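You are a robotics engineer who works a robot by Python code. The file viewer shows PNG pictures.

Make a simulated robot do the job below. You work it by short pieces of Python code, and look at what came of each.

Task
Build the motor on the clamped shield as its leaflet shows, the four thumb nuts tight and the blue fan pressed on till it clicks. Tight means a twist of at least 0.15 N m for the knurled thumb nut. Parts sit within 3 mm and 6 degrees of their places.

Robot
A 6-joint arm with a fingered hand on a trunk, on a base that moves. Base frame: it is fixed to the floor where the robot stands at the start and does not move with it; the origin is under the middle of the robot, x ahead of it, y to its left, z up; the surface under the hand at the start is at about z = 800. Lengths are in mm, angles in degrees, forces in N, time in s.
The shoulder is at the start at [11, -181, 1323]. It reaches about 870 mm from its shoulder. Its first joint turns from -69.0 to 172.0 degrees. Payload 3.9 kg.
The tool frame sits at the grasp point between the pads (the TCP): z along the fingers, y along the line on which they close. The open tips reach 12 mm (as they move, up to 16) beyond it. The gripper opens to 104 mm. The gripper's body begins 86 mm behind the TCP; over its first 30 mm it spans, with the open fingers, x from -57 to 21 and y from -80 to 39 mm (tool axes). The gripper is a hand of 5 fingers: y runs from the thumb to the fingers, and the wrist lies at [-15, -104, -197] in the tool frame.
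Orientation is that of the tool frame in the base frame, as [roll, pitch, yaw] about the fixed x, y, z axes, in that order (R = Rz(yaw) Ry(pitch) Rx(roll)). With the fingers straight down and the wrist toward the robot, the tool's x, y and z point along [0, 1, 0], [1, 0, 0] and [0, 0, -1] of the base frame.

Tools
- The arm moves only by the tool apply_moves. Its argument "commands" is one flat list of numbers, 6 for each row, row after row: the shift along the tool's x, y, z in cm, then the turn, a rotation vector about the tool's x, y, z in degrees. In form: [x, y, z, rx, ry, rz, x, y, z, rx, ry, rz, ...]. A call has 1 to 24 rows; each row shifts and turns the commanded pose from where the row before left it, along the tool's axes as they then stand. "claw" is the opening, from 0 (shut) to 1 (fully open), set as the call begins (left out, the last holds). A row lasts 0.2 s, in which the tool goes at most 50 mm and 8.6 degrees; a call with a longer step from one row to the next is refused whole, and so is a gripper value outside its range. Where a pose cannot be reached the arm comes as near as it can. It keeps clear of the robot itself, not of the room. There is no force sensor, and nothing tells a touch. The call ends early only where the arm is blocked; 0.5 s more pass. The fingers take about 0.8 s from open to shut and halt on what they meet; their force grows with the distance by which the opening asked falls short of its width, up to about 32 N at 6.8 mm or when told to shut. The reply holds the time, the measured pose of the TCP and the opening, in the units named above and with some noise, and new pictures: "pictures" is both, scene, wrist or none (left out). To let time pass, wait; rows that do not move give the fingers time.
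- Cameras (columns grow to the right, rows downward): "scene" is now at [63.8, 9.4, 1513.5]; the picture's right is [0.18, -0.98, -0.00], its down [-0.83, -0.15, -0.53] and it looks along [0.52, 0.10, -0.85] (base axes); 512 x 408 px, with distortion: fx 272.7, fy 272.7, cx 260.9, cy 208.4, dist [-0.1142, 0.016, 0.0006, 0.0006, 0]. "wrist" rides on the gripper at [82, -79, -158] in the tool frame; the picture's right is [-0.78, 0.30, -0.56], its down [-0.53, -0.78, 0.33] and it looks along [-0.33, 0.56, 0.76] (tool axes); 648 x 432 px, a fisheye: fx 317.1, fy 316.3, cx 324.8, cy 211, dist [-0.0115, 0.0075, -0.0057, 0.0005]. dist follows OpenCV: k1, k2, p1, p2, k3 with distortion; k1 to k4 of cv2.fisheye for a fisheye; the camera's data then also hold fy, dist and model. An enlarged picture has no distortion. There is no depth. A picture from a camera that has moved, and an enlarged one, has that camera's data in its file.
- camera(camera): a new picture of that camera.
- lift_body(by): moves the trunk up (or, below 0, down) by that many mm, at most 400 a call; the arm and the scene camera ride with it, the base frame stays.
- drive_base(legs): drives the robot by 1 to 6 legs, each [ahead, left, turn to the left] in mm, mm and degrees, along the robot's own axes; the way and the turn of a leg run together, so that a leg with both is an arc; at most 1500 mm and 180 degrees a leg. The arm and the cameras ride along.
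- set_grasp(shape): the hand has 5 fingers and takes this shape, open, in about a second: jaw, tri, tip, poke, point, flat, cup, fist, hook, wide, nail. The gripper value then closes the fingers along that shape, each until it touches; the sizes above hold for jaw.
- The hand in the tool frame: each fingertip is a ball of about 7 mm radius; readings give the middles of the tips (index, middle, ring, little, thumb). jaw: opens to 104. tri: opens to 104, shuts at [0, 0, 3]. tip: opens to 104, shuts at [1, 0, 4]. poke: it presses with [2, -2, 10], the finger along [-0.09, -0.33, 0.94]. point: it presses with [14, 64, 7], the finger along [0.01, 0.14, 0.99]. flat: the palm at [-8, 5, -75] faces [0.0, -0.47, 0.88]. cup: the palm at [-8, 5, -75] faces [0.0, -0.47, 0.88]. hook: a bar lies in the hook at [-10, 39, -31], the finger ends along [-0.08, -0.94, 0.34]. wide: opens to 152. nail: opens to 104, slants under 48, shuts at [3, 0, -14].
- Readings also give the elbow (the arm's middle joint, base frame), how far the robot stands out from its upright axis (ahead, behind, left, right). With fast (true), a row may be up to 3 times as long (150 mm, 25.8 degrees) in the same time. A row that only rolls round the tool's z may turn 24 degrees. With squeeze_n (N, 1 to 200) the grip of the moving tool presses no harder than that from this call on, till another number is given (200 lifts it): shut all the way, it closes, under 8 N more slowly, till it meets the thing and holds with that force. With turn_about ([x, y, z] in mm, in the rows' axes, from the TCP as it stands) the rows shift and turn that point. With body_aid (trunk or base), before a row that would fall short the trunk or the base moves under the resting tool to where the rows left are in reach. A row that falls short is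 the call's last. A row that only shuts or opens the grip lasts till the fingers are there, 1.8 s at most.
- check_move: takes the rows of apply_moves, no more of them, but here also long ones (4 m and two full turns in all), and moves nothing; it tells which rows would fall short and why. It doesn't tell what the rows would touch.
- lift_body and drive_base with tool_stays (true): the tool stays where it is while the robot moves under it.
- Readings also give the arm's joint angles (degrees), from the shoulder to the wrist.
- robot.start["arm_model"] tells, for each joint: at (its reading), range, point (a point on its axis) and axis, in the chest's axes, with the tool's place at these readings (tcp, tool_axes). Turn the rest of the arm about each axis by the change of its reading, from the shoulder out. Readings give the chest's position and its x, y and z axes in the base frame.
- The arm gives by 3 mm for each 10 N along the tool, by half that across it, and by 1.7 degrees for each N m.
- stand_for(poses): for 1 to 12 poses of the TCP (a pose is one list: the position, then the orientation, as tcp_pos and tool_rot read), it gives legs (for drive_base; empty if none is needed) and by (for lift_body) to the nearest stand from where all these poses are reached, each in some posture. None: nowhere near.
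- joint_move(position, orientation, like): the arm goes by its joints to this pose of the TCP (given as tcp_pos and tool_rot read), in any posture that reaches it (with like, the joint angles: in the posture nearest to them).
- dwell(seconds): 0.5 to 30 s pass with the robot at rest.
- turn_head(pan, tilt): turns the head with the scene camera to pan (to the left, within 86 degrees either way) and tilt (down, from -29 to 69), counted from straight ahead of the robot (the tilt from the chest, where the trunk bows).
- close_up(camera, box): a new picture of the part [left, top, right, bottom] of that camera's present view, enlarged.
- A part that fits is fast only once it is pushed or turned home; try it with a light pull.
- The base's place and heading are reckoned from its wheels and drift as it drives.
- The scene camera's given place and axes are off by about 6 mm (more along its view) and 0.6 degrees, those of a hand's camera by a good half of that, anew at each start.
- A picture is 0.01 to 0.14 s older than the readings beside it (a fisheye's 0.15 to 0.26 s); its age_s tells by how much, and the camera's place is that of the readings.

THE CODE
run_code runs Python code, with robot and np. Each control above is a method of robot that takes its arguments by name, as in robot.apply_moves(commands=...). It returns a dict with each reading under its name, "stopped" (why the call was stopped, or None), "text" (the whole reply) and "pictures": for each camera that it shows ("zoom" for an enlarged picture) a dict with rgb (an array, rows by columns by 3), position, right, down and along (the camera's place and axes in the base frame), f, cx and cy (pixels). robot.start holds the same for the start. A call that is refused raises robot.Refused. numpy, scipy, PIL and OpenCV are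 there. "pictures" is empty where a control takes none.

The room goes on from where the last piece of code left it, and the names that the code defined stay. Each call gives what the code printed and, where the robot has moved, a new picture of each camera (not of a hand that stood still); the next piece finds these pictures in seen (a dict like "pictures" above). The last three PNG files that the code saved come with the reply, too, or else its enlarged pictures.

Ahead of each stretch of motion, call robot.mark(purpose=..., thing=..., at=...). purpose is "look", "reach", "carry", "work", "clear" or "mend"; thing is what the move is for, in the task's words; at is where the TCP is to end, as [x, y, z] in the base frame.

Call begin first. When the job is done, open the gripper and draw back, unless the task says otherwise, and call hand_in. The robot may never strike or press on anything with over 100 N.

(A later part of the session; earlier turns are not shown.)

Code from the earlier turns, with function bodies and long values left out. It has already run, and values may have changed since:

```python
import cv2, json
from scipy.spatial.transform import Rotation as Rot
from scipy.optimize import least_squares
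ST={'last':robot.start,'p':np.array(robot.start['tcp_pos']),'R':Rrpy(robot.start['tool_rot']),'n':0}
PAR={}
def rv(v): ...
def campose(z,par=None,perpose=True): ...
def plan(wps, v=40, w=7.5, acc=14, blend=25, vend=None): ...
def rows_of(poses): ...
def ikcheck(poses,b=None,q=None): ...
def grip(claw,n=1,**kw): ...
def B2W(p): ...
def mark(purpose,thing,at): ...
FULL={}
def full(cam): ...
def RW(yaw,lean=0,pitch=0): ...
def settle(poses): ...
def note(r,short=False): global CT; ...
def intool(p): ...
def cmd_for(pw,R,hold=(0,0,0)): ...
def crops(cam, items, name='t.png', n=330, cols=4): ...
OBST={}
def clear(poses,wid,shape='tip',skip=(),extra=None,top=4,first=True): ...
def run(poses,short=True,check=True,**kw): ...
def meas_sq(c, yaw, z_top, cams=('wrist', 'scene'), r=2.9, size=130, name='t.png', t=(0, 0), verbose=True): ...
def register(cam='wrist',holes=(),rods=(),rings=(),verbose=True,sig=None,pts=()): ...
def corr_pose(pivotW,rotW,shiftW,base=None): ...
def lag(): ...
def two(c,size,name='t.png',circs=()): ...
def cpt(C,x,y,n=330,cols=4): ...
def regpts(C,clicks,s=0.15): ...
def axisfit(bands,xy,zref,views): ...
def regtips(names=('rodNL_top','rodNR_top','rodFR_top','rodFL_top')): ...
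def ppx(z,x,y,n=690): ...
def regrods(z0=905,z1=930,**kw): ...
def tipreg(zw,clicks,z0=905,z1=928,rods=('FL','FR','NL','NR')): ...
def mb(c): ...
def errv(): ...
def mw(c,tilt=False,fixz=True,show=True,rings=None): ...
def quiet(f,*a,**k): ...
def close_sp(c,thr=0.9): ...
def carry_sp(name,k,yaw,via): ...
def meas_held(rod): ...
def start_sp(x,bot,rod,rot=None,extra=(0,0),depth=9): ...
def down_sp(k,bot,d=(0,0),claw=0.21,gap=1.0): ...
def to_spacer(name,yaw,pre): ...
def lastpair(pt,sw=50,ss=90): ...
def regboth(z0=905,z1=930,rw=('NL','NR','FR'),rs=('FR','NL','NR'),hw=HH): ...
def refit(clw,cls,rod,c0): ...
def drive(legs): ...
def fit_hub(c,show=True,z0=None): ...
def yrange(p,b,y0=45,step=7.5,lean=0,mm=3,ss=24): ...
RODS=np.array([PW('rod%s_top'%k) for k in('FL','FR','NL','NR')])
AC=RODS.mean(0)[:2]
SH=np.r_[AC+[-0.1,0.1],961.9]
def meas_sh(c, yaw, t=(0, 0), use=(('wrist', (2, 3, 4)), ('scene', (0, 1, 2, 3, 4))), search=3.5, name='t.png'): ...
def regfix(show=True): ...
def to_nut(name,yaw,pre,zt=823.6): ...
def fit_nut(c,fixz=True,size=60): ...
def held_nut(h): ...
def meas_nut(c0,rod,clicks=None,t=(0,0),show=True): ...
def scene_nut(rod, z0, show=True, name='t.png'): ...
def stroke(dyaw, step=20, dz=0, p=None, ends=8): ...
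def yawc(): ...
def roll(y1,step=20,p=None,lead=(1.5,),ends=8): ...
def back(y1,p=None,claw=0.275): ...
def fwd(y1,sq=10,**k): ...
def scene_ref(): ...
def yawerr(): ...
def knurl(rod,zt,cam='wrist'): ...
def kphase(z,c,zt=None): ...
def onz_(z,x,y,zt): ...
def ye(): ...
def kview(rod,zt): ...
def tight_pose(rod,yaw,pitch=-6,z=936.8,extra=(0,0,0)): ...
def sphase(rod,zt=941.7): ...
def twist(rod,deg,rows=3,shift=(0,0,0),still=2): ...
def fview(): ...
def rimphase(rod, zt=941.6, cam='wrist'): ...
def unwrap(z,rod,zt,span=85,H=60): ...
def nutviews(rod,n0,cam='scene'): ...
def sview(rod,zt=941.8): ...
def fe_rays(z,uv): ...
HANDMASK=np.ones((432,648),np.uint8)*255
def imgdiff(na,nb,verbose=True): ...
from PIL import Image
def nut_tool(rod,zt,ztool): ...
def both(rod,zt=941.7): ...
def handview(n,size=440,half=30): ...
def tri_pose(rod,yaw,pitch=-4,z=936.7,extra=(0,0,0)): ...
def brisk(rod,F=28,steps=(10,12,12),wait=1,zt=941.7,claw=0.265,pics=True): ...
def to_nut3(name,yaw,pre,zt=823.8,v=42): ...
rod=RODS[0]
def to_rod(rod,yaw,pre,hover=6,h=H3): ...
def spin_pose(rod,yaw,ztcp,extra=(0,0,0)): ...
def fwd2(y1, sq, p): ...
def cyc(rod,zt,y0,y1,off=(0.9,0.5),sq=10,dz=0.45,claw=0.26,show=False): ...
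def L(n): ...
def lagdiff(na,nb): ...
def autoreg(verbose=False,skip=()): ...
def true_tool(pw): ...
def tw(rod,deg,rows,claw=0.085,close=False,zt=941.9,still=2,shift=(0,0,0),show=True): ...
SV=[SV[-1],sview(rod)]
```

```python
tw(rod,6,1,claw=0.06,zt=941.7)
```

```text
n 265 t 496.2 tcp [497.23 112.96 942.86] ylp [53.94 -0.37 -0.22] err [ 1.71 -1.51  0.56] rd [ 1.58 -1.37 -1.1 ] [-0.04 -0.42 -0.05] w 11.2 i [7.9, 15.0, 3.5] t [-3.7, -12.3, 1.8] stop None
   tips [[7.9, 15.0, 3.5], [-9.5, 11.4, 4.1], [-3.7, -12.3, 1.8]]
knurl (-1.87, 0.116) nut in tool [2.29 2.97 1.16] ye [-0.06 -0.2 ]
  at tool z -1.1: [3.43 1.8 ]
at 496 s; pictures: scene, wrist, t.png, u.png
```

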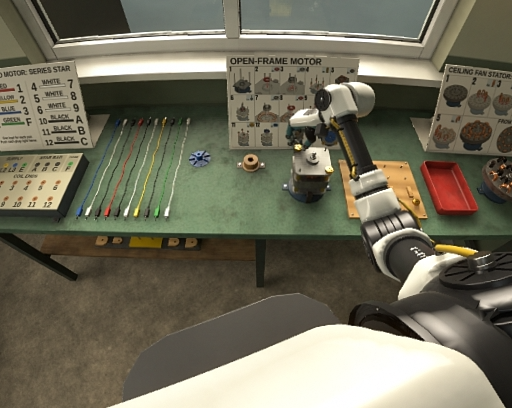

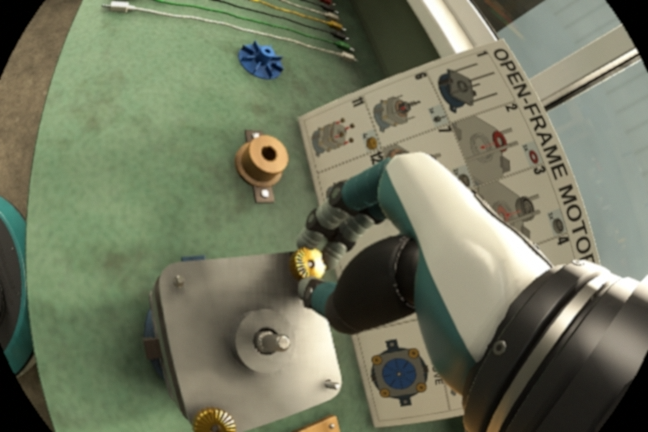

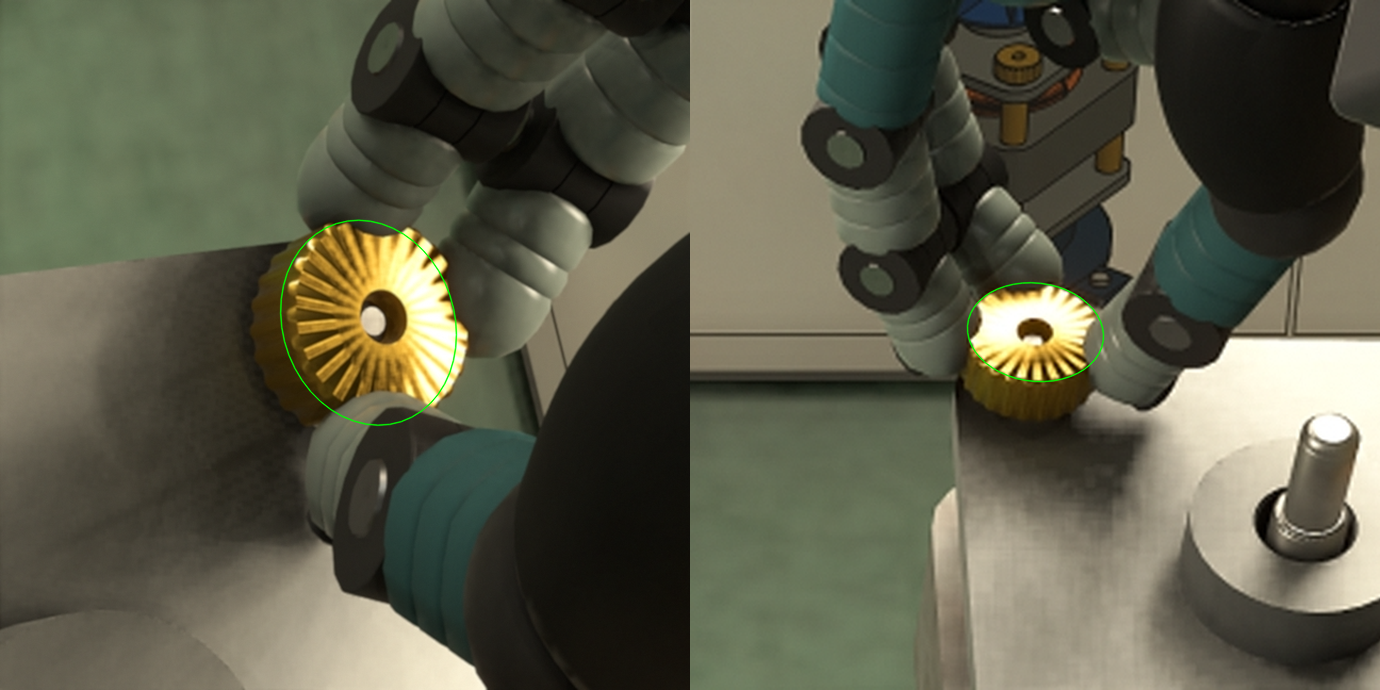

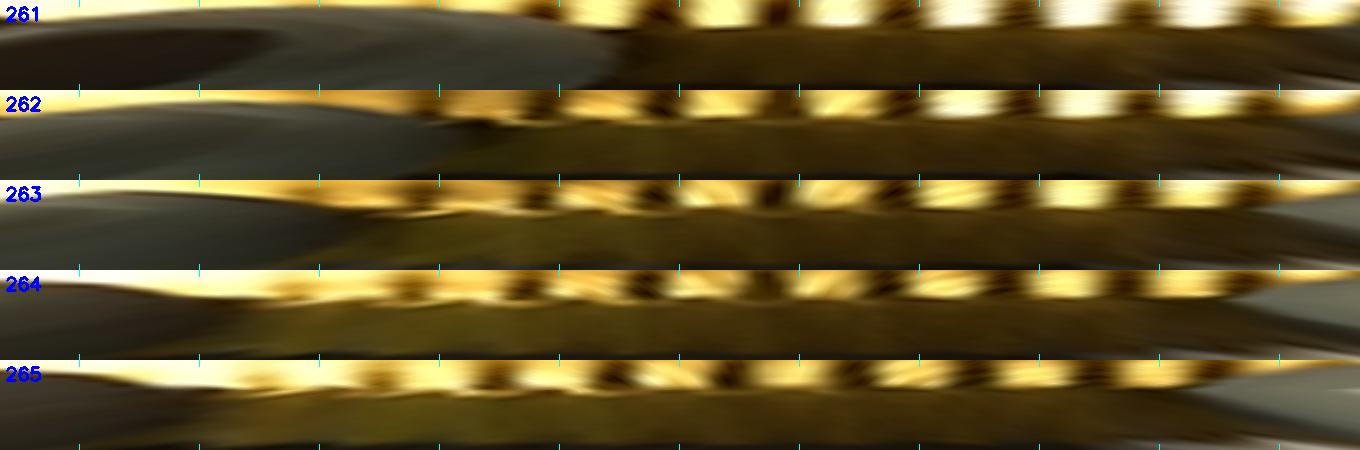

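```python
def fe_proj(z,v):
    th=np.arctan2(np.hypot(v[...,0],v[...,1]),v[...,2]); k=[-0.0115,0.0075,-0.0057,0.0005]
    td=th*(1+k[0]*th**2+k[1]*th**4+k[2]*th**6+k[3]*th**8); r=np.maximum(np.hypot(v[...,0],v[...,1]),1e-9)
    return np.stack([324.8+317.1*td*v[...,0]/r,211+316.3*td*v[...,1]/r],-1)
def depth_of(o,d0):
    def hit(zz): t=(zz-o[2])/d0[:,2]; return np.where(t>0,t,np.inf),o+d0*t[:,None]
    T=np.full(len(d0),np.nan)
    t,P=hit(0); T=np.where(np.isfinite(t)&(P[:,0]<500)&(np.hypot(P[:,0]+140,P[:,1]-230)>600),t,T)
    t,P=hit(801); T=np.where(np.isfinite(t)&(P[:,0]>280)&(P[:,0]<900),np.where((P[:,0]>305)&((P[:,0]<612)|((P[:,1]>330)&(P[:,0]<700))),t,np.nan),T)
    t,P=hit(813); T=np.where(np.isfinite(t)&(P[:,0]>345)&(P[:,0]<570)&(P[:,1]>-292)&(P[:,1]<-47),t,T)
    for zz in (810,840,870,900,930):
        t,P=hit(zz); T=np.where((np.abs(P[:,:2]-AC).max(1)<64),np.nan,T)
    for zz in (805,820,835):
        t,P=hit(zz); T=np.where((np.hypot(P[:,0]-548.5,P[:,1]-255.6)<36)|(np.hypot(P[:,0]-575,P[:,1]-433)<40),np.nan,T)
    return T
def lag2(na,nb,verbose=True):
    # pose of the hand at nb against that at na, less what was commanded
    a,b=FULL[('wrist',na)],FULL[('wrist',nb)]; ga,gb=[cv2.GaussianBlur(cv2.cvtColor(np.ascontiguousarray(z['rgb']),cv2.COLOR_RGB2GRAY).astype(np.float32),(0,0),0.6) for z in(a,b)]
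    la,lb=L(na),L(nb); o,Rc=campose(a,perpose=False); tc=B2W(a['tcp']); Rt=rv([0,0,PAR['s:%d'%a['stand']][2]])@la['Rm']
    dR=la['cmdR'].T@lb['cmdR']; dp=la['cmdR'].T@(lb['cmd']-la['cmd'])
    def cam_b(x):
        Q=Rt@dR@rv(x[3:])@Rt.T; return tc+Q@(o-tc)+Rt@(dp+dR@x[:3]),Q@Rc
    yy,xx=np.mgrid[:432,:648]; U=np.c_[xx.ravel(),yy.ravel()].astype(np.float32); d0=fe_rays(a,U)@Rc.T; T=depth_of(o,d0); X=o+d0*np.nan_to_num(T,nan=400)[:,None]
    ob,Rb=cam_b(np.zeros(6)); M=fe_proj(b,(X-ob)@Rb).reshape(432,648,2).astype(np.float32)
    gw=cv2.remap(gb,M[...,0],M[...,1],cv2.INTER_CUBIC); hm=HANDMASK.copy(); hm[np.hypot(xx-325,yy-211)>320]=0
    m=(hm>0)&(cv2.remap(hm,M[...,0],M[...,1],cv2.INTER_NEAREST)>0)&np.isfinite(T).reshape(432,648); m=cv2.erode(m.astype(np.uint8),np.ones((15,15),np.uint8))
    hp=lambda g:np.clip(128+900*(g/(cv2.GaussianBlur(g,(0,0),6)+3)-1),0,255).astype(np.uint8)
    A,B=hp(ga),hp(gw); p0=cv2.goodFeaturesToTrack(A,900,0.002,6,mask=m)
    p1,st,_=cv2.calcOpticalFlowPyrLK(A,B,p0,None,winSize=(17,17),maxLevel=1,criteria=(3,50,0.001)); p2,st2,_=cv2.calcOpticalFlowPyrLK(B,A,p1,None,winSize=(17,17),maxLevel=1,criteria=(3,50,0.001))
    ok=(st.ravel()>0)&(np.linalg.norm(p2-p0,axis=2).ravel()<0.1); p0,p1=p0[ok,0],p1[ok,0]
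    ub=np.c_[[cv2.remap(M[...,k],p1[:,:1],p1[:,1:],cv2.INTER_LINEAR).ravel() for k in(0,1)]].T
    Xs=X.reshape(432,648,3)[p0[:,1].astype(int),p0[:,0].astype(int)]
    def f(x): ob,Rb=cam_b(x); return np.r_[(fe_proj(b,(Xs-ob)@Rb)-ub).ravel(),x[3:5]*1.0]
    s=least_squares(f,np.zeros(6),loss='cauchy',f_scale=0.15); sd=np.sqrt(np.diag(np.linalg.inv(s.jac.T@s.jac)))*0.15
    if verbose: print(na,nb,'n',len(p0),'shift',s.x[:3].round(2),'rot',s.x[3:].round(3),'sd',sd[[0,5]].round(3),'res %.2f'%np.median(np.abs(s.fun)))
    return s.x
for a,b in [(201,203),(255,256),(259,260),(260,261),(261,262),(262,263),(263,264),(264,265),(244,262),(243,263)]: lag2(a,b)
```

```text
201 203 n 724 shift [-1.17  0.55 -0.38] rot [-0.05 -0.09  0.26] sd [0.04 0.  ] res 0.08
255 256 n 513 shift [-2.62  0.04 -0.35] rot [ 0.01 -0.18  0.29] sd [0.04 0.01] res 0.11
259 260 n 687 shift [-0.93  0.86  0.79] rot [0.06 0.01 0.12] sd [0.02 0.  ] res 0.07
260 261 n 391 shift [ 1.99 -2.09 -0.93] rot [-0.14  0.15 -0.26] sd [0.03 0.01] res 0.09
261 262 n 466 shift [-3.38 -0.89 -0.23] rot [ 0.18 -0.42  0.48] sd [0.03 0.01] res 0.08
262 263 n 507 shift [1.33 0.41 0.14] rot [-0.09  0.08 -0.36] sd [0.03 0.01] res 0.08
263 264 n 570 shift [ 0.17  0.34 -0.  ] rot [-0.09 -0.03 -0.23] sd [0.04 0.01] res 0.09
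264 265 n 663 shift [-0.88 -0.24  0.12] rot [ 0.2  -0.22  0.35] sd [0.04 0.01] res 0.08
244 262 n 553 shift [-4.59 -0.95  0.55] rot [ 0.1  -0.46 -0.37] sd [0.03 0.  ] res 0.08
243 263 n 572 shift [-3.12  1.43  2.83] rot [-0.39  0.01 -0.32] sd [0.03 0.  ] res 0.08
at 496 s; pictures: none, as the robot has not moved
```

```python
tw(rod,9,2,claw=0.06,zt=941.7,shift=(0.8,0.3,0))
```

```text
n 266 t 497.2 tcp [497.66 110.54 940.9 ] ylp [44.79 -0.59 -0.3 ] err [ 3.2  -4.45 -1.4 ] rd [ 3.64 -2.59 -1.1 ] [-0.21 -0.63 -0.2 ] w 11.7 i [3.8, 16.4, 4.4] t [-1.8, -11.9, 2.1] stop None
   tips [[3.8, 16.4, 4.4], [-9.9, 9.2, 2.9], [-1.8, -11.9, 2.1]]
knurl (-6.72, 0.162) nut in tool [ 4.89  2.37 -0.84] ye [-0.2 -0.1]
  at tool z -1.1: [5.02 2.23]
at 497 s; pictures: scene, wrist, t.png, u.png
```

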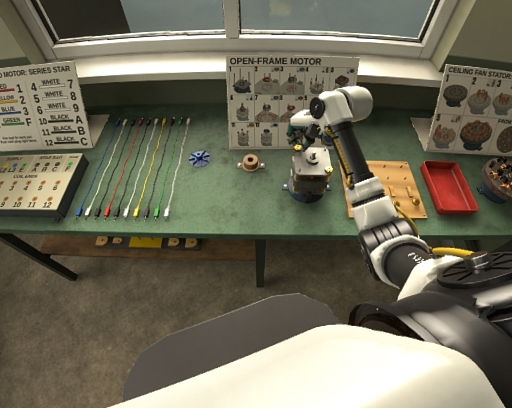

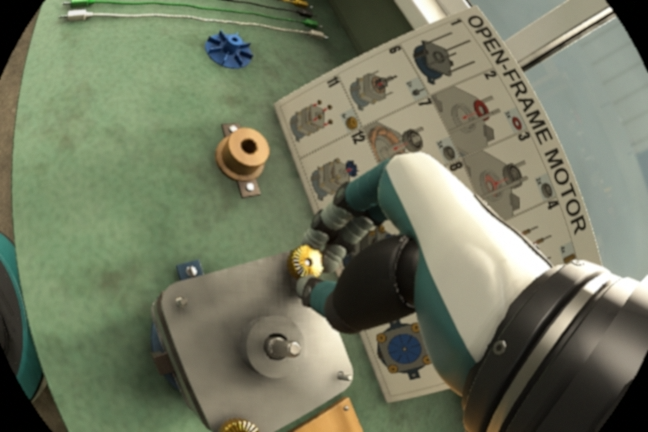

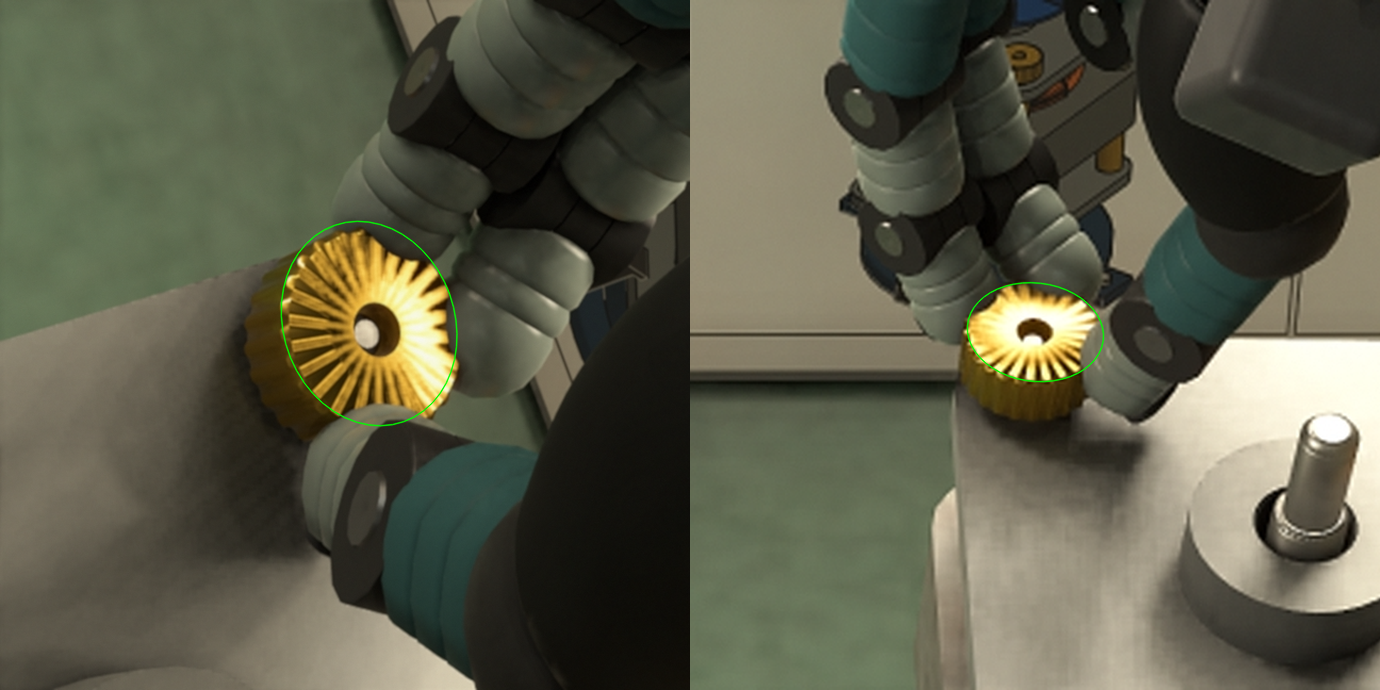

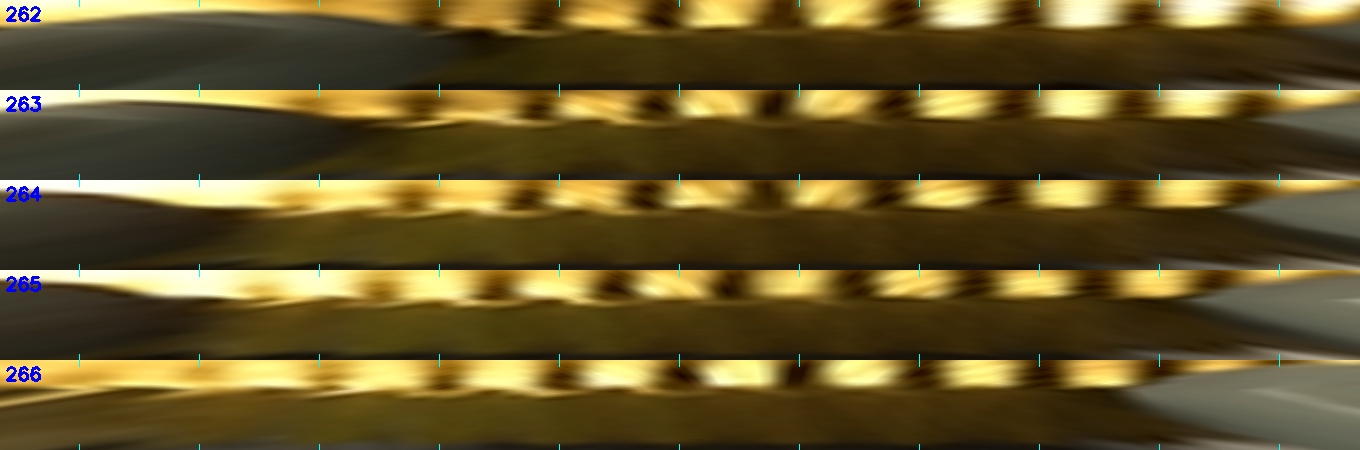

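```python
mark('clear','knurled thumb nut',ST['p'])
nh=ST['n']; grip(0.26,n=2); x=lag2(nh,ST['n']); print(ye())
q,ph=nut_tool(rod,941.7,-1.1); SV.append(sview(rod)); scene_nut(rod,941.7,show=False)
Image.fromarray(np.vstack([unwrap(s,rod,941.7) for s in SV[-4:]])).save('u.png')
```

```text
n 267 t 499.5 tcp [493.78 115.19 941.3 ] ylp [44.78 -0.01  0.04] err [-0.68  0.21 -1.  ] rd [ 0.54 -0.09 -0.4 ] [-0.03  0.02 -0.22] w 27.6 i [7.8, 21.1, 4.4] t [-1.4, -21.5, 3.1] stop None
266 267 n 789 shift [ 5.33 -1.18  0.18] rot [0.16 0.25 0.27] sd [0.04 0.01] res 0.08
(np.float64(-0.21726793282170634), np.float64(-0.1966523417852046))
knurl (4.74, 0.138) nut in tool [-0.99  3.56 -0.4 ] ye [-0.22 -0.2 ]
  at tool z -1.1: [-0.62  3.19]
nut top z 941.82 side 0.09 r 2.74 q 0.82
at 500 s; pictures: scene, wrist, u.png
```

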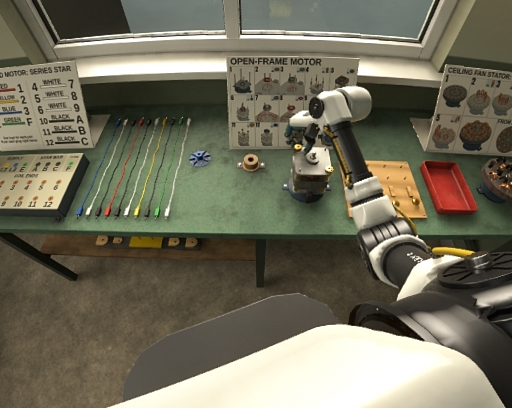

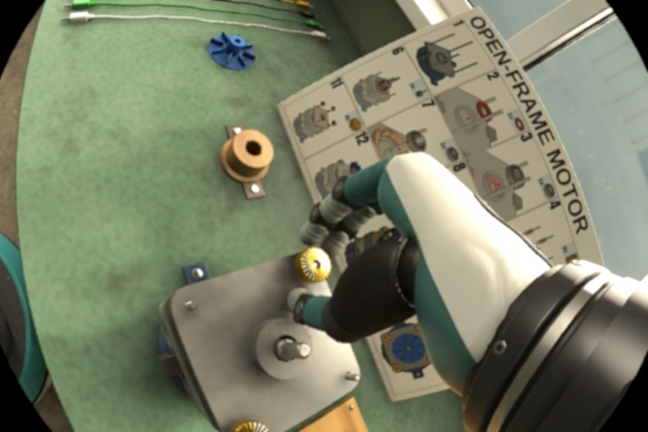

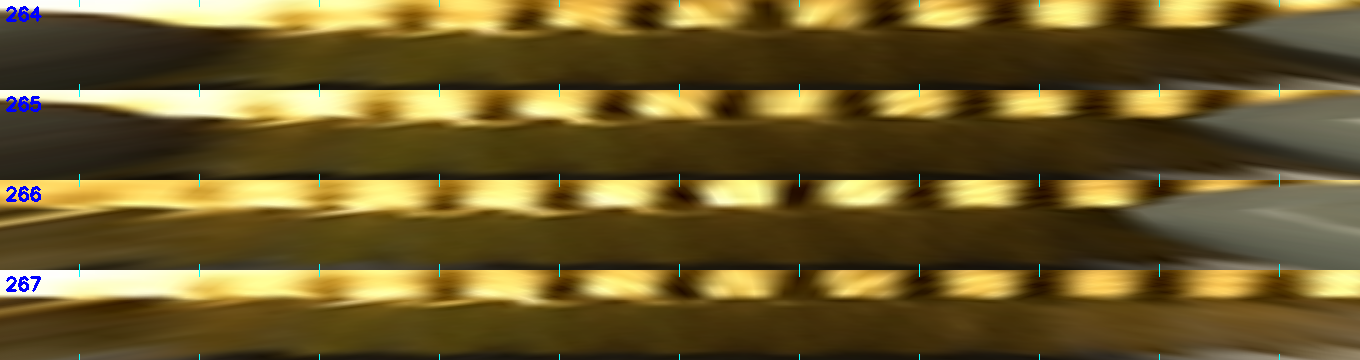

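```python
mark('work','knurled thumb nut',ST['p'])
NT=np.array([-2.0,0.5,3.2])
p,R=tri_pose(rod,84,pitch=0,z=938.3,extra=(1.8,0.6,0))
ps=settle(plan([(p,R)],v=40,w=8.3,acc=25,vend=18)); clear(ps,28,'tri',skip=('rodFL',))
run(ps,claw=0.26)
q,ph=nut_tool(rod,941.7,-0.6); SV=[sview(rod)]
```

```text
clear [('topplate', (1.7, 'thumb', 0.62)), ('hub', (3.7, 'thumb', 0.0)), ('shaft', (5.5, 'thumb', 0.0)), ('stack', (33.8, 'thumb', 0.88))]
n 268 t 501.3 tcp [492.84 116.05 941.79] ylp [83.84  0.06 -0.02] err [-2.32 -0.93  0.09] rd [-1.57 -0.68  0.  ] [ 0.03  0.05 -0.11] w 27.6 i [7.8, 21.1, 4.4] t [-1.4, -21.5, 3.1] stop None
knurl (4.4, 0.213) nut in tool [-2.25  0.21  0.08] ye [-0.12 -0.16]
  at tool z -0.6: [-1.88 -0.13]
at 501 s; pictures: scene, wrist, 2362_zoom.png, 2364_zoom.png
```

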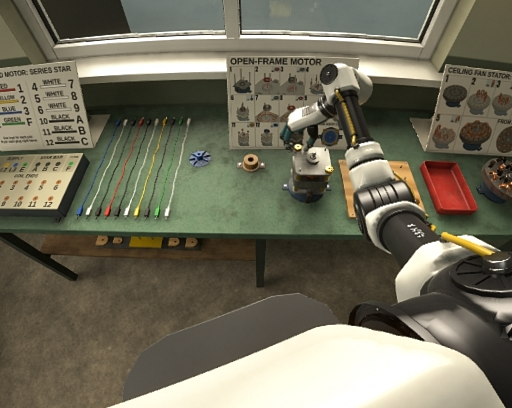

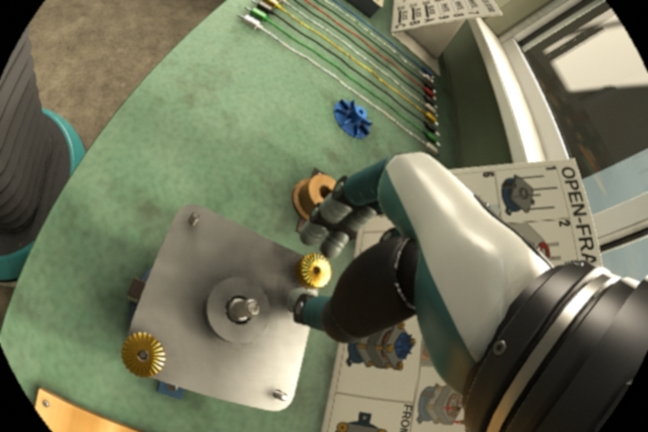

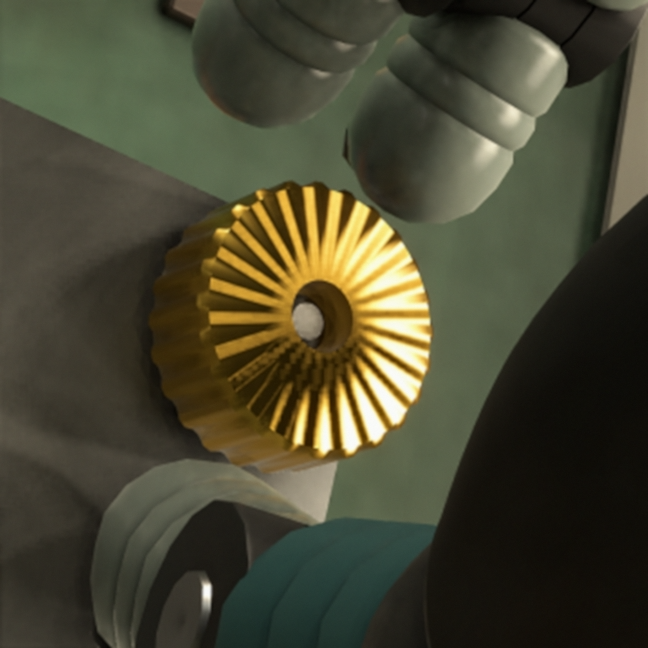

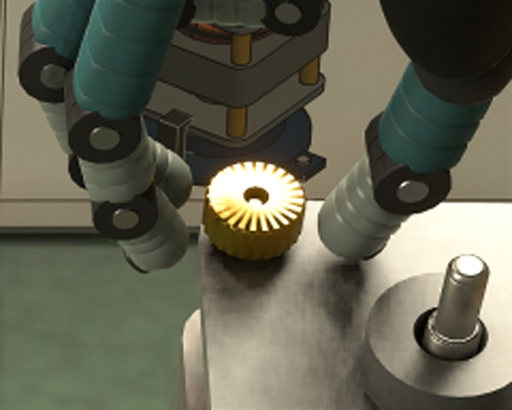

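```python
nfree=ST['n']
tw(rod,11,2,claw=0.06,close=True,zt=941.7); lag2(nfree,ST['n'])
```

```text
n 269 t 503.0 tcp [490.14 116.77 940.8 ] ylp [72.89  0.16  0.  ] err [-4.98 -0.68 -0.9 ] rd [-6.22 -1.65 -1.3 ] [ 0.05  0.16 -0.06] w 14.7 i [9.6, 5.9, 0.5] t [1.5, -12.1, 1.2] stop None
   tips [[9.6, 5.9, 0.5], [-12.4, 15.2, 2.8], [1.5, -12.1, 1.2]]
knurl (4.73, 0.124) nut in tool [-4.71  0.53 -0.91] ye [-0.06 -0.16]
  at tool z -1.1: [-4.6   0.43]
268 269 n 499 shift [ 2.82 -0.8   0.35] rot [-0.13  0.12 -0.57] sd [0.03 0.01] res 0.08
at 503 s; pictures: scene, wrist, t.png, u.png
```

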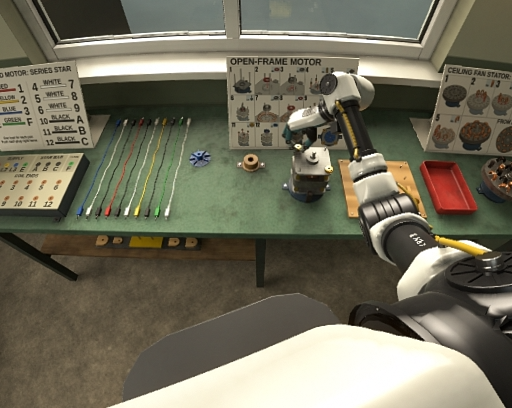

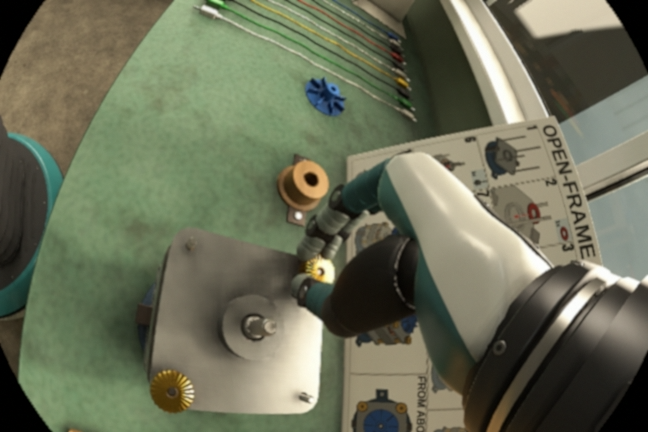

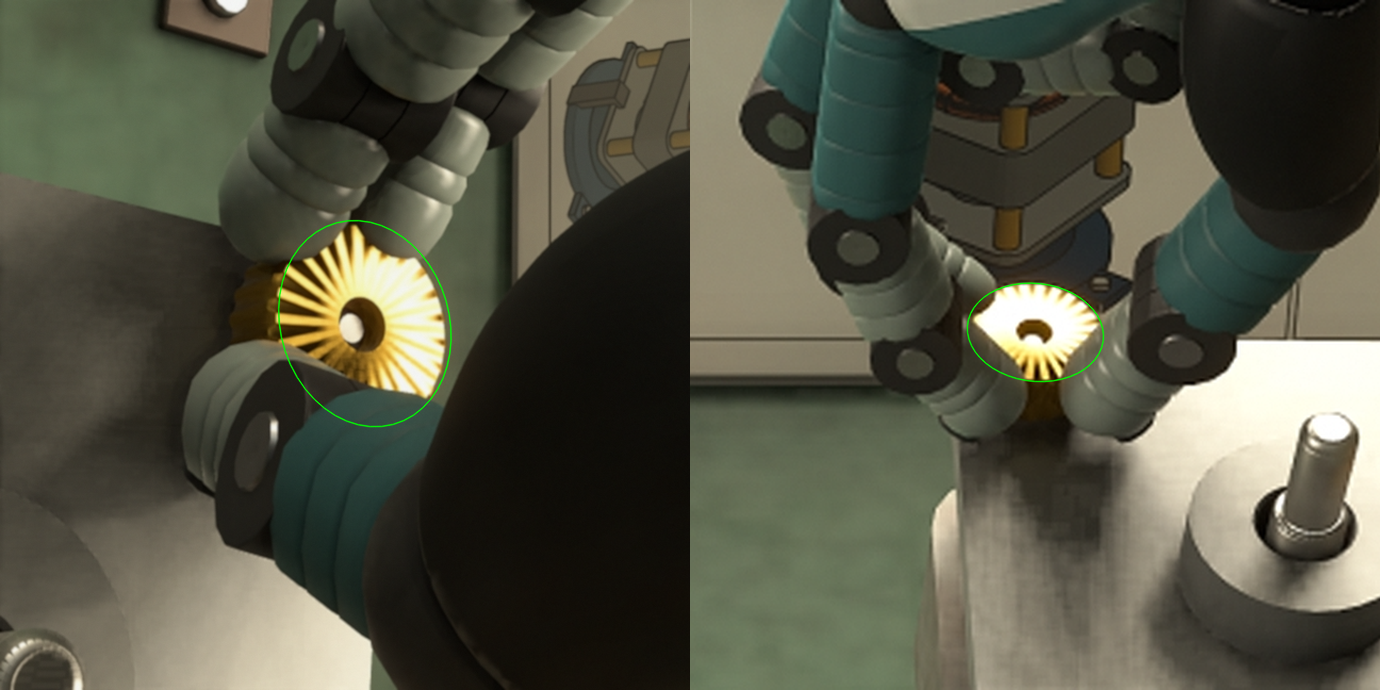

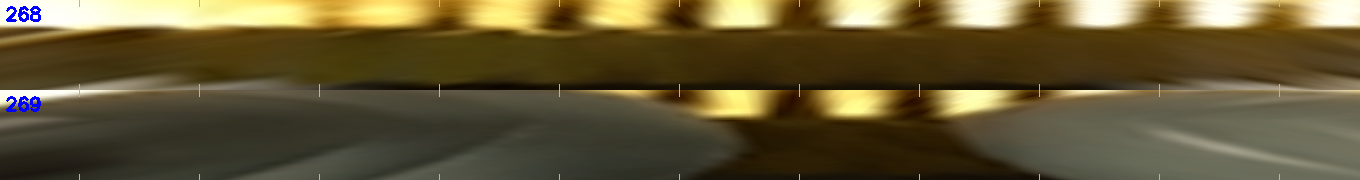

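```python
mark('clear','knurled thumb nut',ST['p'])
nh=ST['n']; z2=full('wrist') if False else None
zz=robot.camera(camera='wrist'); print({k:zz[k] for k in zz if k in('time','fingertips','tool_rot','tcp_pos')}, zz['pictures']['wrist'].get('age_s'), FULL[('wrist',nh)].get('age_s'))
late=dict(FULL[('wrist',nh)]); late['rgb']=zz['pictures']['wrist']['rgb']
grip(0.27,n=2); lag2(nh,ST['n']); keep=FULL[('wrist',nh)]; FULL[('wrist',nh)]=late; lag2(nh,ST['n']); FULL[('wrist',nh)]=keep
SV.append(sview(rod)); Image.fromarray(np.vstack([unwrap(s,rod,941.7) for s in SV[-4:]])).save('u.png')
```

```text
{} 0.205 0.205
n 270 t 504.6 tcp [492.44 116.23 941.37] ylp [72.81  0.02 -0.04] err [-2.68 -1.21 -0.33] rd [-2.12  0.65 -0.5 ] [ 0.05  0.   -0.14] w 27.9 i [7.8, 19.7, 3.3] t [-0.2, -22.0, 2.6] stop None
269 270 n 747 shift [-2.06  0.65 -0.85] rot [-0.04 -0.17  0.05] sd [0.02 0.  ] res 0.07
269 270 n 756 shift [-2.06  0.67 -0.85] rot [-0.04 -0.17  0.05] sd [0.02 0.  ] res 0.07
at 505 s; pictures: scene, wrist, u.png
```

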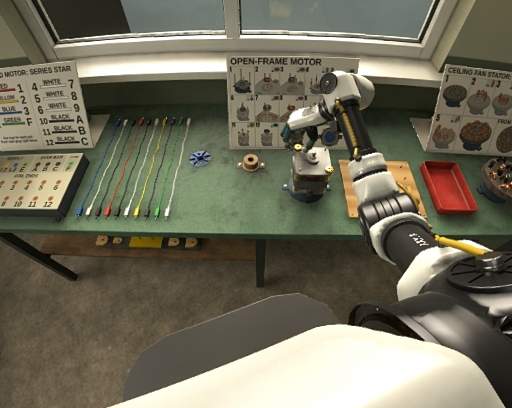

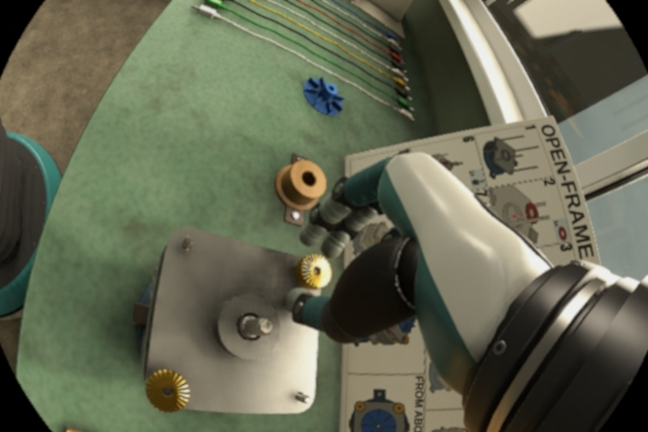

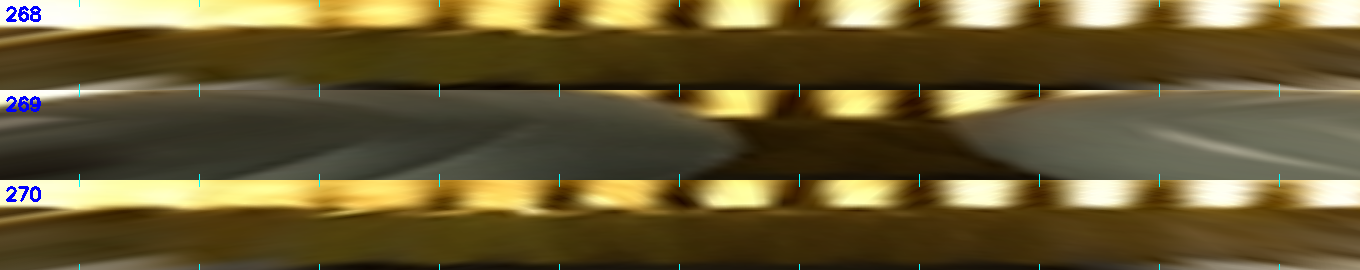

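```python
import io,contextlib
OBST['nutFL']=(RODS[0][0],RODS[0][1],11.3,942)
def quiet(f,*a,**k):
    s=io.StringIO()
    with contextlib.redirect_stdout(s): r=f(*a,**k)
    return r,s.getvalue()
names=['FL','FR','NL','NR']
for ri in (0,):
  for lean in (-45,45):
    for yaw in range(-120,151,15):
        R=RW(yaw,lean,0); p=cmd_for(np.r_[RODS[ri][:2],937.3],R,[0,-0.3,3.3])
        c=ikcheck([(p,R)]); d,s=quiet(clear,[(p,R),(p+0.01,R)],22,'tip',skip=('rod'+names[ri],'nut'+names[ri]),first=False,top=2)
        print(names[ri],lean,yaw,'x',R[:,0].round(2),'margin %.0f err %.1f sing %d'%(c['margin'],c['err'],c['sing']),c['q'],s.strip())
```

```text
FL -45 -120 x [ 0.61 -0.35 -0.71] margin -78 err 375.6 sing 9 [  22.   11.    0.  103.    4. -176. -250.] clear [('leaflet', (-2.8, 'cam', 0.0)), ('topplate', (0.4, 'index', 0.0))]
FL -45 -105 x [ 0.68 -0.18 -0.71] margin -27 err 130.9 sing 41 [  53.    7.    0.   38.  -13. -142.   97.] clear [('leaflet', (-0.3, 'cam', 0.0)), ('topplate', (0.4, 'index', 0.0))]
FL -45 -90 x [ 0.71 -0.   -0.71] margin -35 err 114.8 sing 41 [  86.    3.    0.  -33.  -19. -101.   99.] clear [('topplate', (0.4, 'index', 0.0)), ('leaflet', (14.2, 'cam', 0.0))]
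FL -45 -75 x [ 0.68  0.18 -0.71] margin -16 err 192.5 sing 101 [  46.    1.    0.   47.  -35. -131.   69.] clear [('topplate', (0.4, 'index', 0.0)), ('hub', (25.5, 'index', 0.0))]
FL -45 -60 x [ 0.61  0.35 -0.71] margin 3 err 59.1 sing 1 [  47.   -1.    0.   41.  -48. -112.   58.] clear [('topplate', (0.4, 'index', 0.0)), ('hub', (30.3, 'index', 0.0))]
FL -45 -45 x [ 0.5   0.5  -0.71] margin 11 err 109.3 sing 93 [  48.   -3.    0.   35.  -51. -104.   51.] clear [('topplate', (0.4, 'index', 0.0)), ('stack', (33.5, 'index', 0.0))]
FL -45 -30 x [ 0.35  0.61 -0.71] margin 11 err 0.0 sing 41 [ 50.  -4.   0.  27. -57. -90.  46.] clear [('topplate', (0.4, 'index', 0.0)), ('hub', (29.9, 'thumb', 0.0))]
FL -45 -15 x [ 0.18  0.68 -0.71] margin 8 err 0.0 sing 73 [ 38.  -5.   0.  50. -59. -83.  29.] clear [('topplate', (0.5, 'index', 0.0)), ('hub', (25.0, 'thumb', 0.0))]
FL -45 0 x [ 0.    0.71 -0.71] margin 6 err 0.0 sing 87 [ 29.  -5.   0.  65. -57. -74.  14.] clear [('topplate', (0.6, 'thumb', 0.0)), ('hub', (20.4, 'thumb', 0.0))]
FL -45 15 x [-0.18  0.68 -0.71] margin 5 err 0.0 sing 86 [ 22.  -4.   0.  77. -49. -65.  -1.] clear [('topplate', (0.6, 'thumb', 0.0)), ('hub', (16.1, 'thumb', 0.0))]
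FL -45 30 x [-0.35  0.61 -0.71] margin 6 err 0.0 sing 82 [ 16.  -2.   0.  88. -36. -59. -18.] clear [('topplate', (0.6, 'thumb', 0.0)), ('hub', (10.5, 'thumb', 0.0))]
FL -45 45 x [-0.5   0.5  -0.71] margin 9 err 0.0 sing 84 [ 12.   3.   0.  96. -17. -56. -35.] clear [('topplate', (0.6, 'thumb', 0.0)), ('hub', (4.9, 'thumb', 0.0))]
FL -45 60 x [-0.61  0.35 -0.71] margin 15 err 0.0 sing 90 [  9.  11.   0. 102.   4. -55. -50.] clear [('topplate', (0.6, 'thumb', 0.0)), ('hub', (1.0, 'thumb', 0.0))]
FL -45 75 x [-0.68  0.18 -0.71] margin 23 err 0.0 sing 85 [  7.  20.   0. 104.  26. -54. -64.] clear [('shaft', (-2.6, 'thumb', 0.0)), ('hub', (0.4, 'thumb', 0.0))]
FL -45 90 x [-0.71  0.   -0.71] margin 33 err 0.0 sing 76 [  7.  30.   0. 102.  49. -55. -80.] clear [('shaft', (-4.9, 'thumb', 0.0)), ('topplate', (0.6, 'thumb', 0.0))]
FL -45 105 x [-0.68 -0.18 -0.71] margin 41 err 0.0 sing 75 [  11.   36.    0.   96.   71.  -61. -100.] clear [('shaft', (0.1, 'thumb', 0.0)), ('topplate', (0.5, 'index', 0.0))]
FL -45 120 x [-0.61 -0.35 -0.71] margin 42 err 0.0 sing 77 [  19.   37.    0.   85.   83.  -73. -118.] clear [('topplate', (0.4, 'index', 0.0)), ('shaft', (7.2, 'thumb', 0.0))]
FL -45 135 x [-0.5  -0.5  -0.71] margin 25 err 0.0 sing 63 [  30.   35.    0.   69.   85.  -90. -134.] clear [('topplate', (0.4, 'index', 0.0)), ('shaft', (16.6, 'thumb', 0.0))]
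FL -45 150 x [-0.35 -0.61 -0.71] margin 10 err 0.0 sing 34 [  45.   31.    0.   46.   77. -105. -153.] clear [('topplate', (0.4, 'index', 0.0)), ('shaft', (10.9, 'index', 0.0))]
FL 45 -120 x [ 0.61 -0.35  0.71] margin -27 err 0.0 sing 71 [  36.   -6.    0.   49.  -59.  -98. -199.] clear [('topplate', (1.1, 'index', 0.0)), ('hub', (2.9, 'index', 0.0))]
FL 45 -105 x [ 0.68 -0.18  0.71] margin 4 err 0.0 sing 91 [ 27.  -6.   0.  65. -61. -88. 146.] clear [('shaft', (-1.9, 'index', 0.0)), ('rodNL', (-1.1, 'little', 0.0))]
FL 45 -90 x [ 0.71 -0.    0.71] margin 3 err 0.0 sing 94 [ 19.  -5.   0.  77. -57. -77. 133.] clear [('shaft', (-5.8, 'middle', 0.0)), ('hub', (-5.7, 'ring', 0.0))]
FL 45 -75 x [0.68 0.18 0.71] margin 4 err 0.0 sing 87 [ 13.  -1.   0.  87. -48. -67. 119.] clear [('shaft', (-11.7, 'ring', 0.0)), ('hub', (-7.8, 'little', 0.0))]
FL 45 -60 x [0.61 0.35 0.71] margin 8 err 0.0 sing 82 [  8.   4.   0.  94. -33. -59. 105.] clear [('hub', (-8.0, 'little', 0.0)), ('shaft', (-5.5, 'ring', 0.0))]
FL 45 -45 x [0.5  0.5  0.71] margin 14 err 0.0 sing 84 [  5.  12.   0.  98. -15. -53.  91.] clear [('shaft', (-9.2, 'ring', 0.0)), ('hub', (-6.9, 'little', 0.0))]
FL 45 -30 x [0.35 0.61 0.71] margin 22 err 0.0 sing 86 [  4.  21.   0. 100.   7. -49.  75.] clear [('hub', (-4.7, 'little', 0.0)), ('shaft', (-3.0, 'ring', 0.0))]
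FL 45 -15 x [0.18 0.68 0.71] margin 30 err 0.0 sing 75 [  5.  29.   0.  98.  32. -46.  56.] clear [('rodFR', (-1.1, 'little', 0.0)), ('topplate', (0.6, 'thumb', 0.0))]
FL 45 0 x [0.   0.71 0.71] margin 39 err 0.0 sing 66 [  9.  35.   0.  92.  57. -49.  33.] clear [('shaft', (-3.5, 'thumb', 0.0)), ('topplate', (0.6, 'thumb', 0.0))]
FL 45 15 x [-0.18  0.68  0.71] margin 45 err 0.0 sing 67 [ 18.  37.   0.  80.  75. -60.   9.] clear [('shaft', (-2.4, 'thumb', 0.0)), ('hub', (0.4, 'thumb', 0.0))]
FL 45 30 x [-0.35  0.61  0.71] margin 40 err 0.0 sing 53 [ 32.  34.   0.  61.  81. -75. -12.] clear [('topplate', (0.6, 'thumb', 0.0)), ('hub', (1.0, 'thumb', 0.0))]
FL 45 45 x [-0.5   0.5   0.71] margin 21 err 12.4 sing 22 [ 56.  29.   0.  23.  72. -89. -39.] clear [('topplate', (0.6, 'thumb', 0.0)), ('hub', (4.8, 'thumb', 0.0))]
FL 45 60 x [-0.61  0.35  0.71] margin 6 err 84.1 sing 34 [  48.   27.    0.   42.   73. -109.  -39.] clear [('topplate', (0.6, 'thumb', 0.0)), ('hub', (10.4, 'thumb', 0.0))]
FL 45 75 x [-0.68  0.18  0.71] margin -3 err 184.0 sing 61 [  73.   22.    0.   -1.   45. -113.  -75.] clear [('topplate', (0.6, 'thumb', 0.0)), ('hub', (16.0, 'thumb', 0.0))]
FL 45 90 x [-0.71  0.    0.71] margin -40 err 134.6 sing 15 [  25.   22.    0.   98.   70. -155.  -44.] clear [('topplate', (0.6, 'thumb', 0.0)), ('hub', (20.3, 'thumb', 0.0))]
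FL 45 105 x [-0.68 -0.18  0.71] margin -39 err 165.6 sing 25 [  91.   14.    0.  -37.   10. -103. -107.] clear [('topplate', (0.6, 'thumb', 0.0)), ('leaflet', (22.3, 'wrist', 0.0))]
FL 45 120 x [-0.61 -0.35  0.71] margin -14 err 185.2 sing 48 [  69.   11.    0.    8.   14. -129. -105.] clear [('topplate', (0.6, 'thumb', 0.0)), ('leaflet', (10.9, 'wrist', 0.0))]
FL 45 135 x [-0.5  -0.5   0.71] margin -47 err 284.6 sing 5 [  36.   10.    0.   78.   24. -162. -101.] clear [('topplate', (0.6, 'thumb', 0.0)), ('leaflet', (12.2, 'wrist', 0.0))]
FL 45 150 x [-0.35 -0.61  0.71] margin -38 err 239.1 sing 25 [  44.    6.    0.   55.    4. -154. -122.] clear [('topplate', (0.6, 'thumb', 0.0)), ('leaflet', (26.0, 'wrist', 0.0))]
at 505 s; pictures: none, as the robot has not moved
```

```python
PL=np.array([0.2,-0.4,3.3])
def lean_pose(rod,yaw,z=937.6,lean=-45,extra=(0,0,0)):
    R=RW(yaw,lean,0); return cmd_for(np.r_[rod[:2],z],R,PL)+np.asarray(extra,float),R
p0=ST['p']; pL,RL=lean_pose(rod,36,extra=(1.2,0.5,0))
up=settle(plan([(p0+[0,0,18],ST['R']),(p0+[-3,6,48],RW(62,-14))],v=30,acc=12,blend=10))[:-1]
print(len(up),ikcheck(up)); clear(up,28,'tri',skip=('rodFL',)); clear([up[-1],(up[-1][0]+.01,up[-1][1])],100,'tip',first=False)
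sv=(ST['p'],ST['R']); ST['p'],ST['R']=up[-1]
dn=settle(plan([(pL+[-8,14,32],RL),(pL+[-1,2,2.5],RL)],v=36,w=8.3,acc=14,vend=6,blend=[16,0]))
print(len(dn),ikcheck(up+dn)); clear(dn,32,'tip',skip=('rodFL',),top=5); clear(dn[:4],100,'tip',skip=('rodFL',))
ST['p'],ST['R']=sv
print(ikcheck(up+dn+[lean_pose(rod,y) for y in range(36,-12,-4)]))
```

```text
6 {'margin': np.float64(25.6), 'sing': 80, 'err': np.float64(0.0), 'dq': np.float64(7.8), 'q': array([ 24.,  24.,   0.,  98.,  38., -84., -38.])}
clear [('nutFL', (2.3, 'thumb', 0.0)), ('topplate', (6.9, 'thumb', 0.0)), ('hub', (11.7, 'thumb', 0.0)), ('shaft', (15.6, 'thumb', 0.0))]
clear [('shaft', (17.8, 'thumb', 0.0)), ('hub', (37.6, 'thumb', 0.0)), ('topplate', (49.8, 'thumb', 0.0)), ('nutFL', (54.0, 'thumb', 0.0))]
12 {'margin': np.float64(4.8), 'sing': 80, 'err': np.float64(0.0), 'dq': np.float64(12.1), 'q': array([ 15.,  -0.,   0.,  91., -29., -58., -25.])}
clear [('nutFL', (2.8, 'thumb', 0.93)), ('topplate', (3.5, 'thumb', 0.86)), ('hub', (8.3, 'thumb', 0.86)), ('shaft', (18.7, 'thumb', 0.93)), ('rodNL', (29.7, 'thumb', 0.93))]
clear [('shaft', (10.0, 'thumb', 0.75)), ('hub', (29.8, 'thumb', 0.75)), ('topplate', (42.0, 'thumb', 0.75)), ('nutFL', (48.8, 'thumb', 0.75))]
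{'margin': np.float64(4.8), 'sing': 80, 'err': np.float64(0.0), 'dq': np.float64(12.1), 'q': array([ 34.,  -5.,   0.,  57., -59., -79.,  22.])}
at 505 s; pictures: none, as the robot has not moved
```

```python
allp=up[1::2]+dn[1::2]+[lean_pose(rod,y) for y in (30,22,14,6,-2)]
cm=[float(x) for r in rows_of(allp) for x in r] if False else None
def chk(poses):
    p,R=ST['p'],ST['R']; cm=[]
    for q,Q in poses: cm+=list(R.T@(q-p)/10)+list(Rot.from_matrix(R.T@Q).as_rotvec(degrees=True)); p,R=q,Q
    return robot.check_move(commands=[float(round(x,4)) for x in cm])['text']
print(chk(allp))
```

```text
every row is in reach
fingertips at the last pose, as now bent (base frame): [[515.0, 120.0, 931.0], [515.0, 108.0, 943.0], [488.0, 140.0, 997.0], [487.0, 138.0, 1010.0], [472.0, 117.0, 938.0]]
at 505 s; pictures: scene, wrist
```

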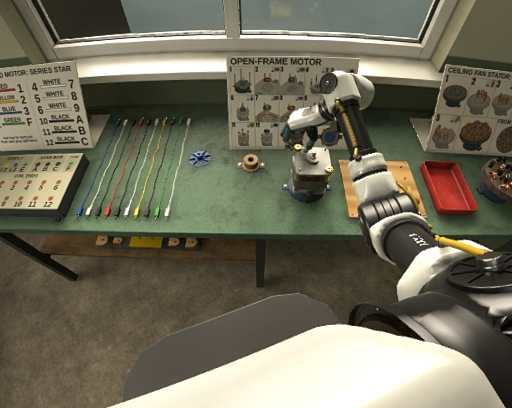

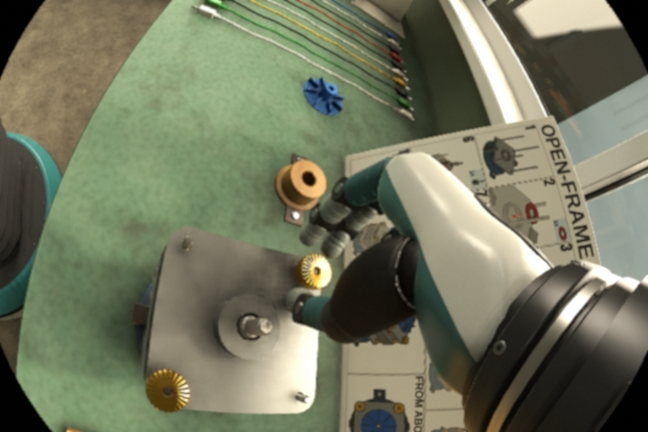

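```python
mark('reach','knurled thumb nut',pL)
run(up,claw=0.28)
note(robot.set_grasp(shape='tip'),True)
run(dn,claw=0.31)
PAR['p:scene:%d'%ST['n']]=PAR['p:scene:134'].copy()
both(rod,941.7)
C=crops('wrist',[(RODS[1],7),(RODS[2],7),(SH,9),(np.r_[RODS[3][:2],941.7],14),(np.r_[RODS[0][:2],941.7],14)],'c.png')
print(intool(np.r_[rod[:2],937.6]))
```

```text
n 271 t 506.2 tcp [491.71 122.62 989.38] ylp [ 61.75 -14.12   0.04] err [-0.41 -0.83 -0.32] rd [-1.02 -1.05 -0.5 ] [-0.09 -0.09 -0.22] w 29.3 i [8.2, 22.5, 4.7] t [-0.2, -22.0, 2.6] stop None
n 272 t 507.1 tcp [491.75 122.91 989.43] ylp [ 61.8  -14.11   0.06] err [-0.36 -0.54 -0.27] rd [-1.02 -0.85 -0.4 ] [-0.1  -0.07 -0.17] w 97.3 i [0.1, 58.0, 1.4] t [-0.2, -58.2, 1.7] stop None
n 273 t 509.8 tcp [493.47 122.01 942.97] ylp [ 35.53 -44.81  -0.08] err [-1.18  0.83  0.19] rd [-1.05  1.02  0.03] [ 0.19  0.06 -0.37] w 29.8 i [0.4, 23.0, 4.1] t [0.6, -24.7, 3.4] stop None
[-0.18 -1.37  7.75]
at 510 s; pictures: scene, wrist, t.png, c.png
```

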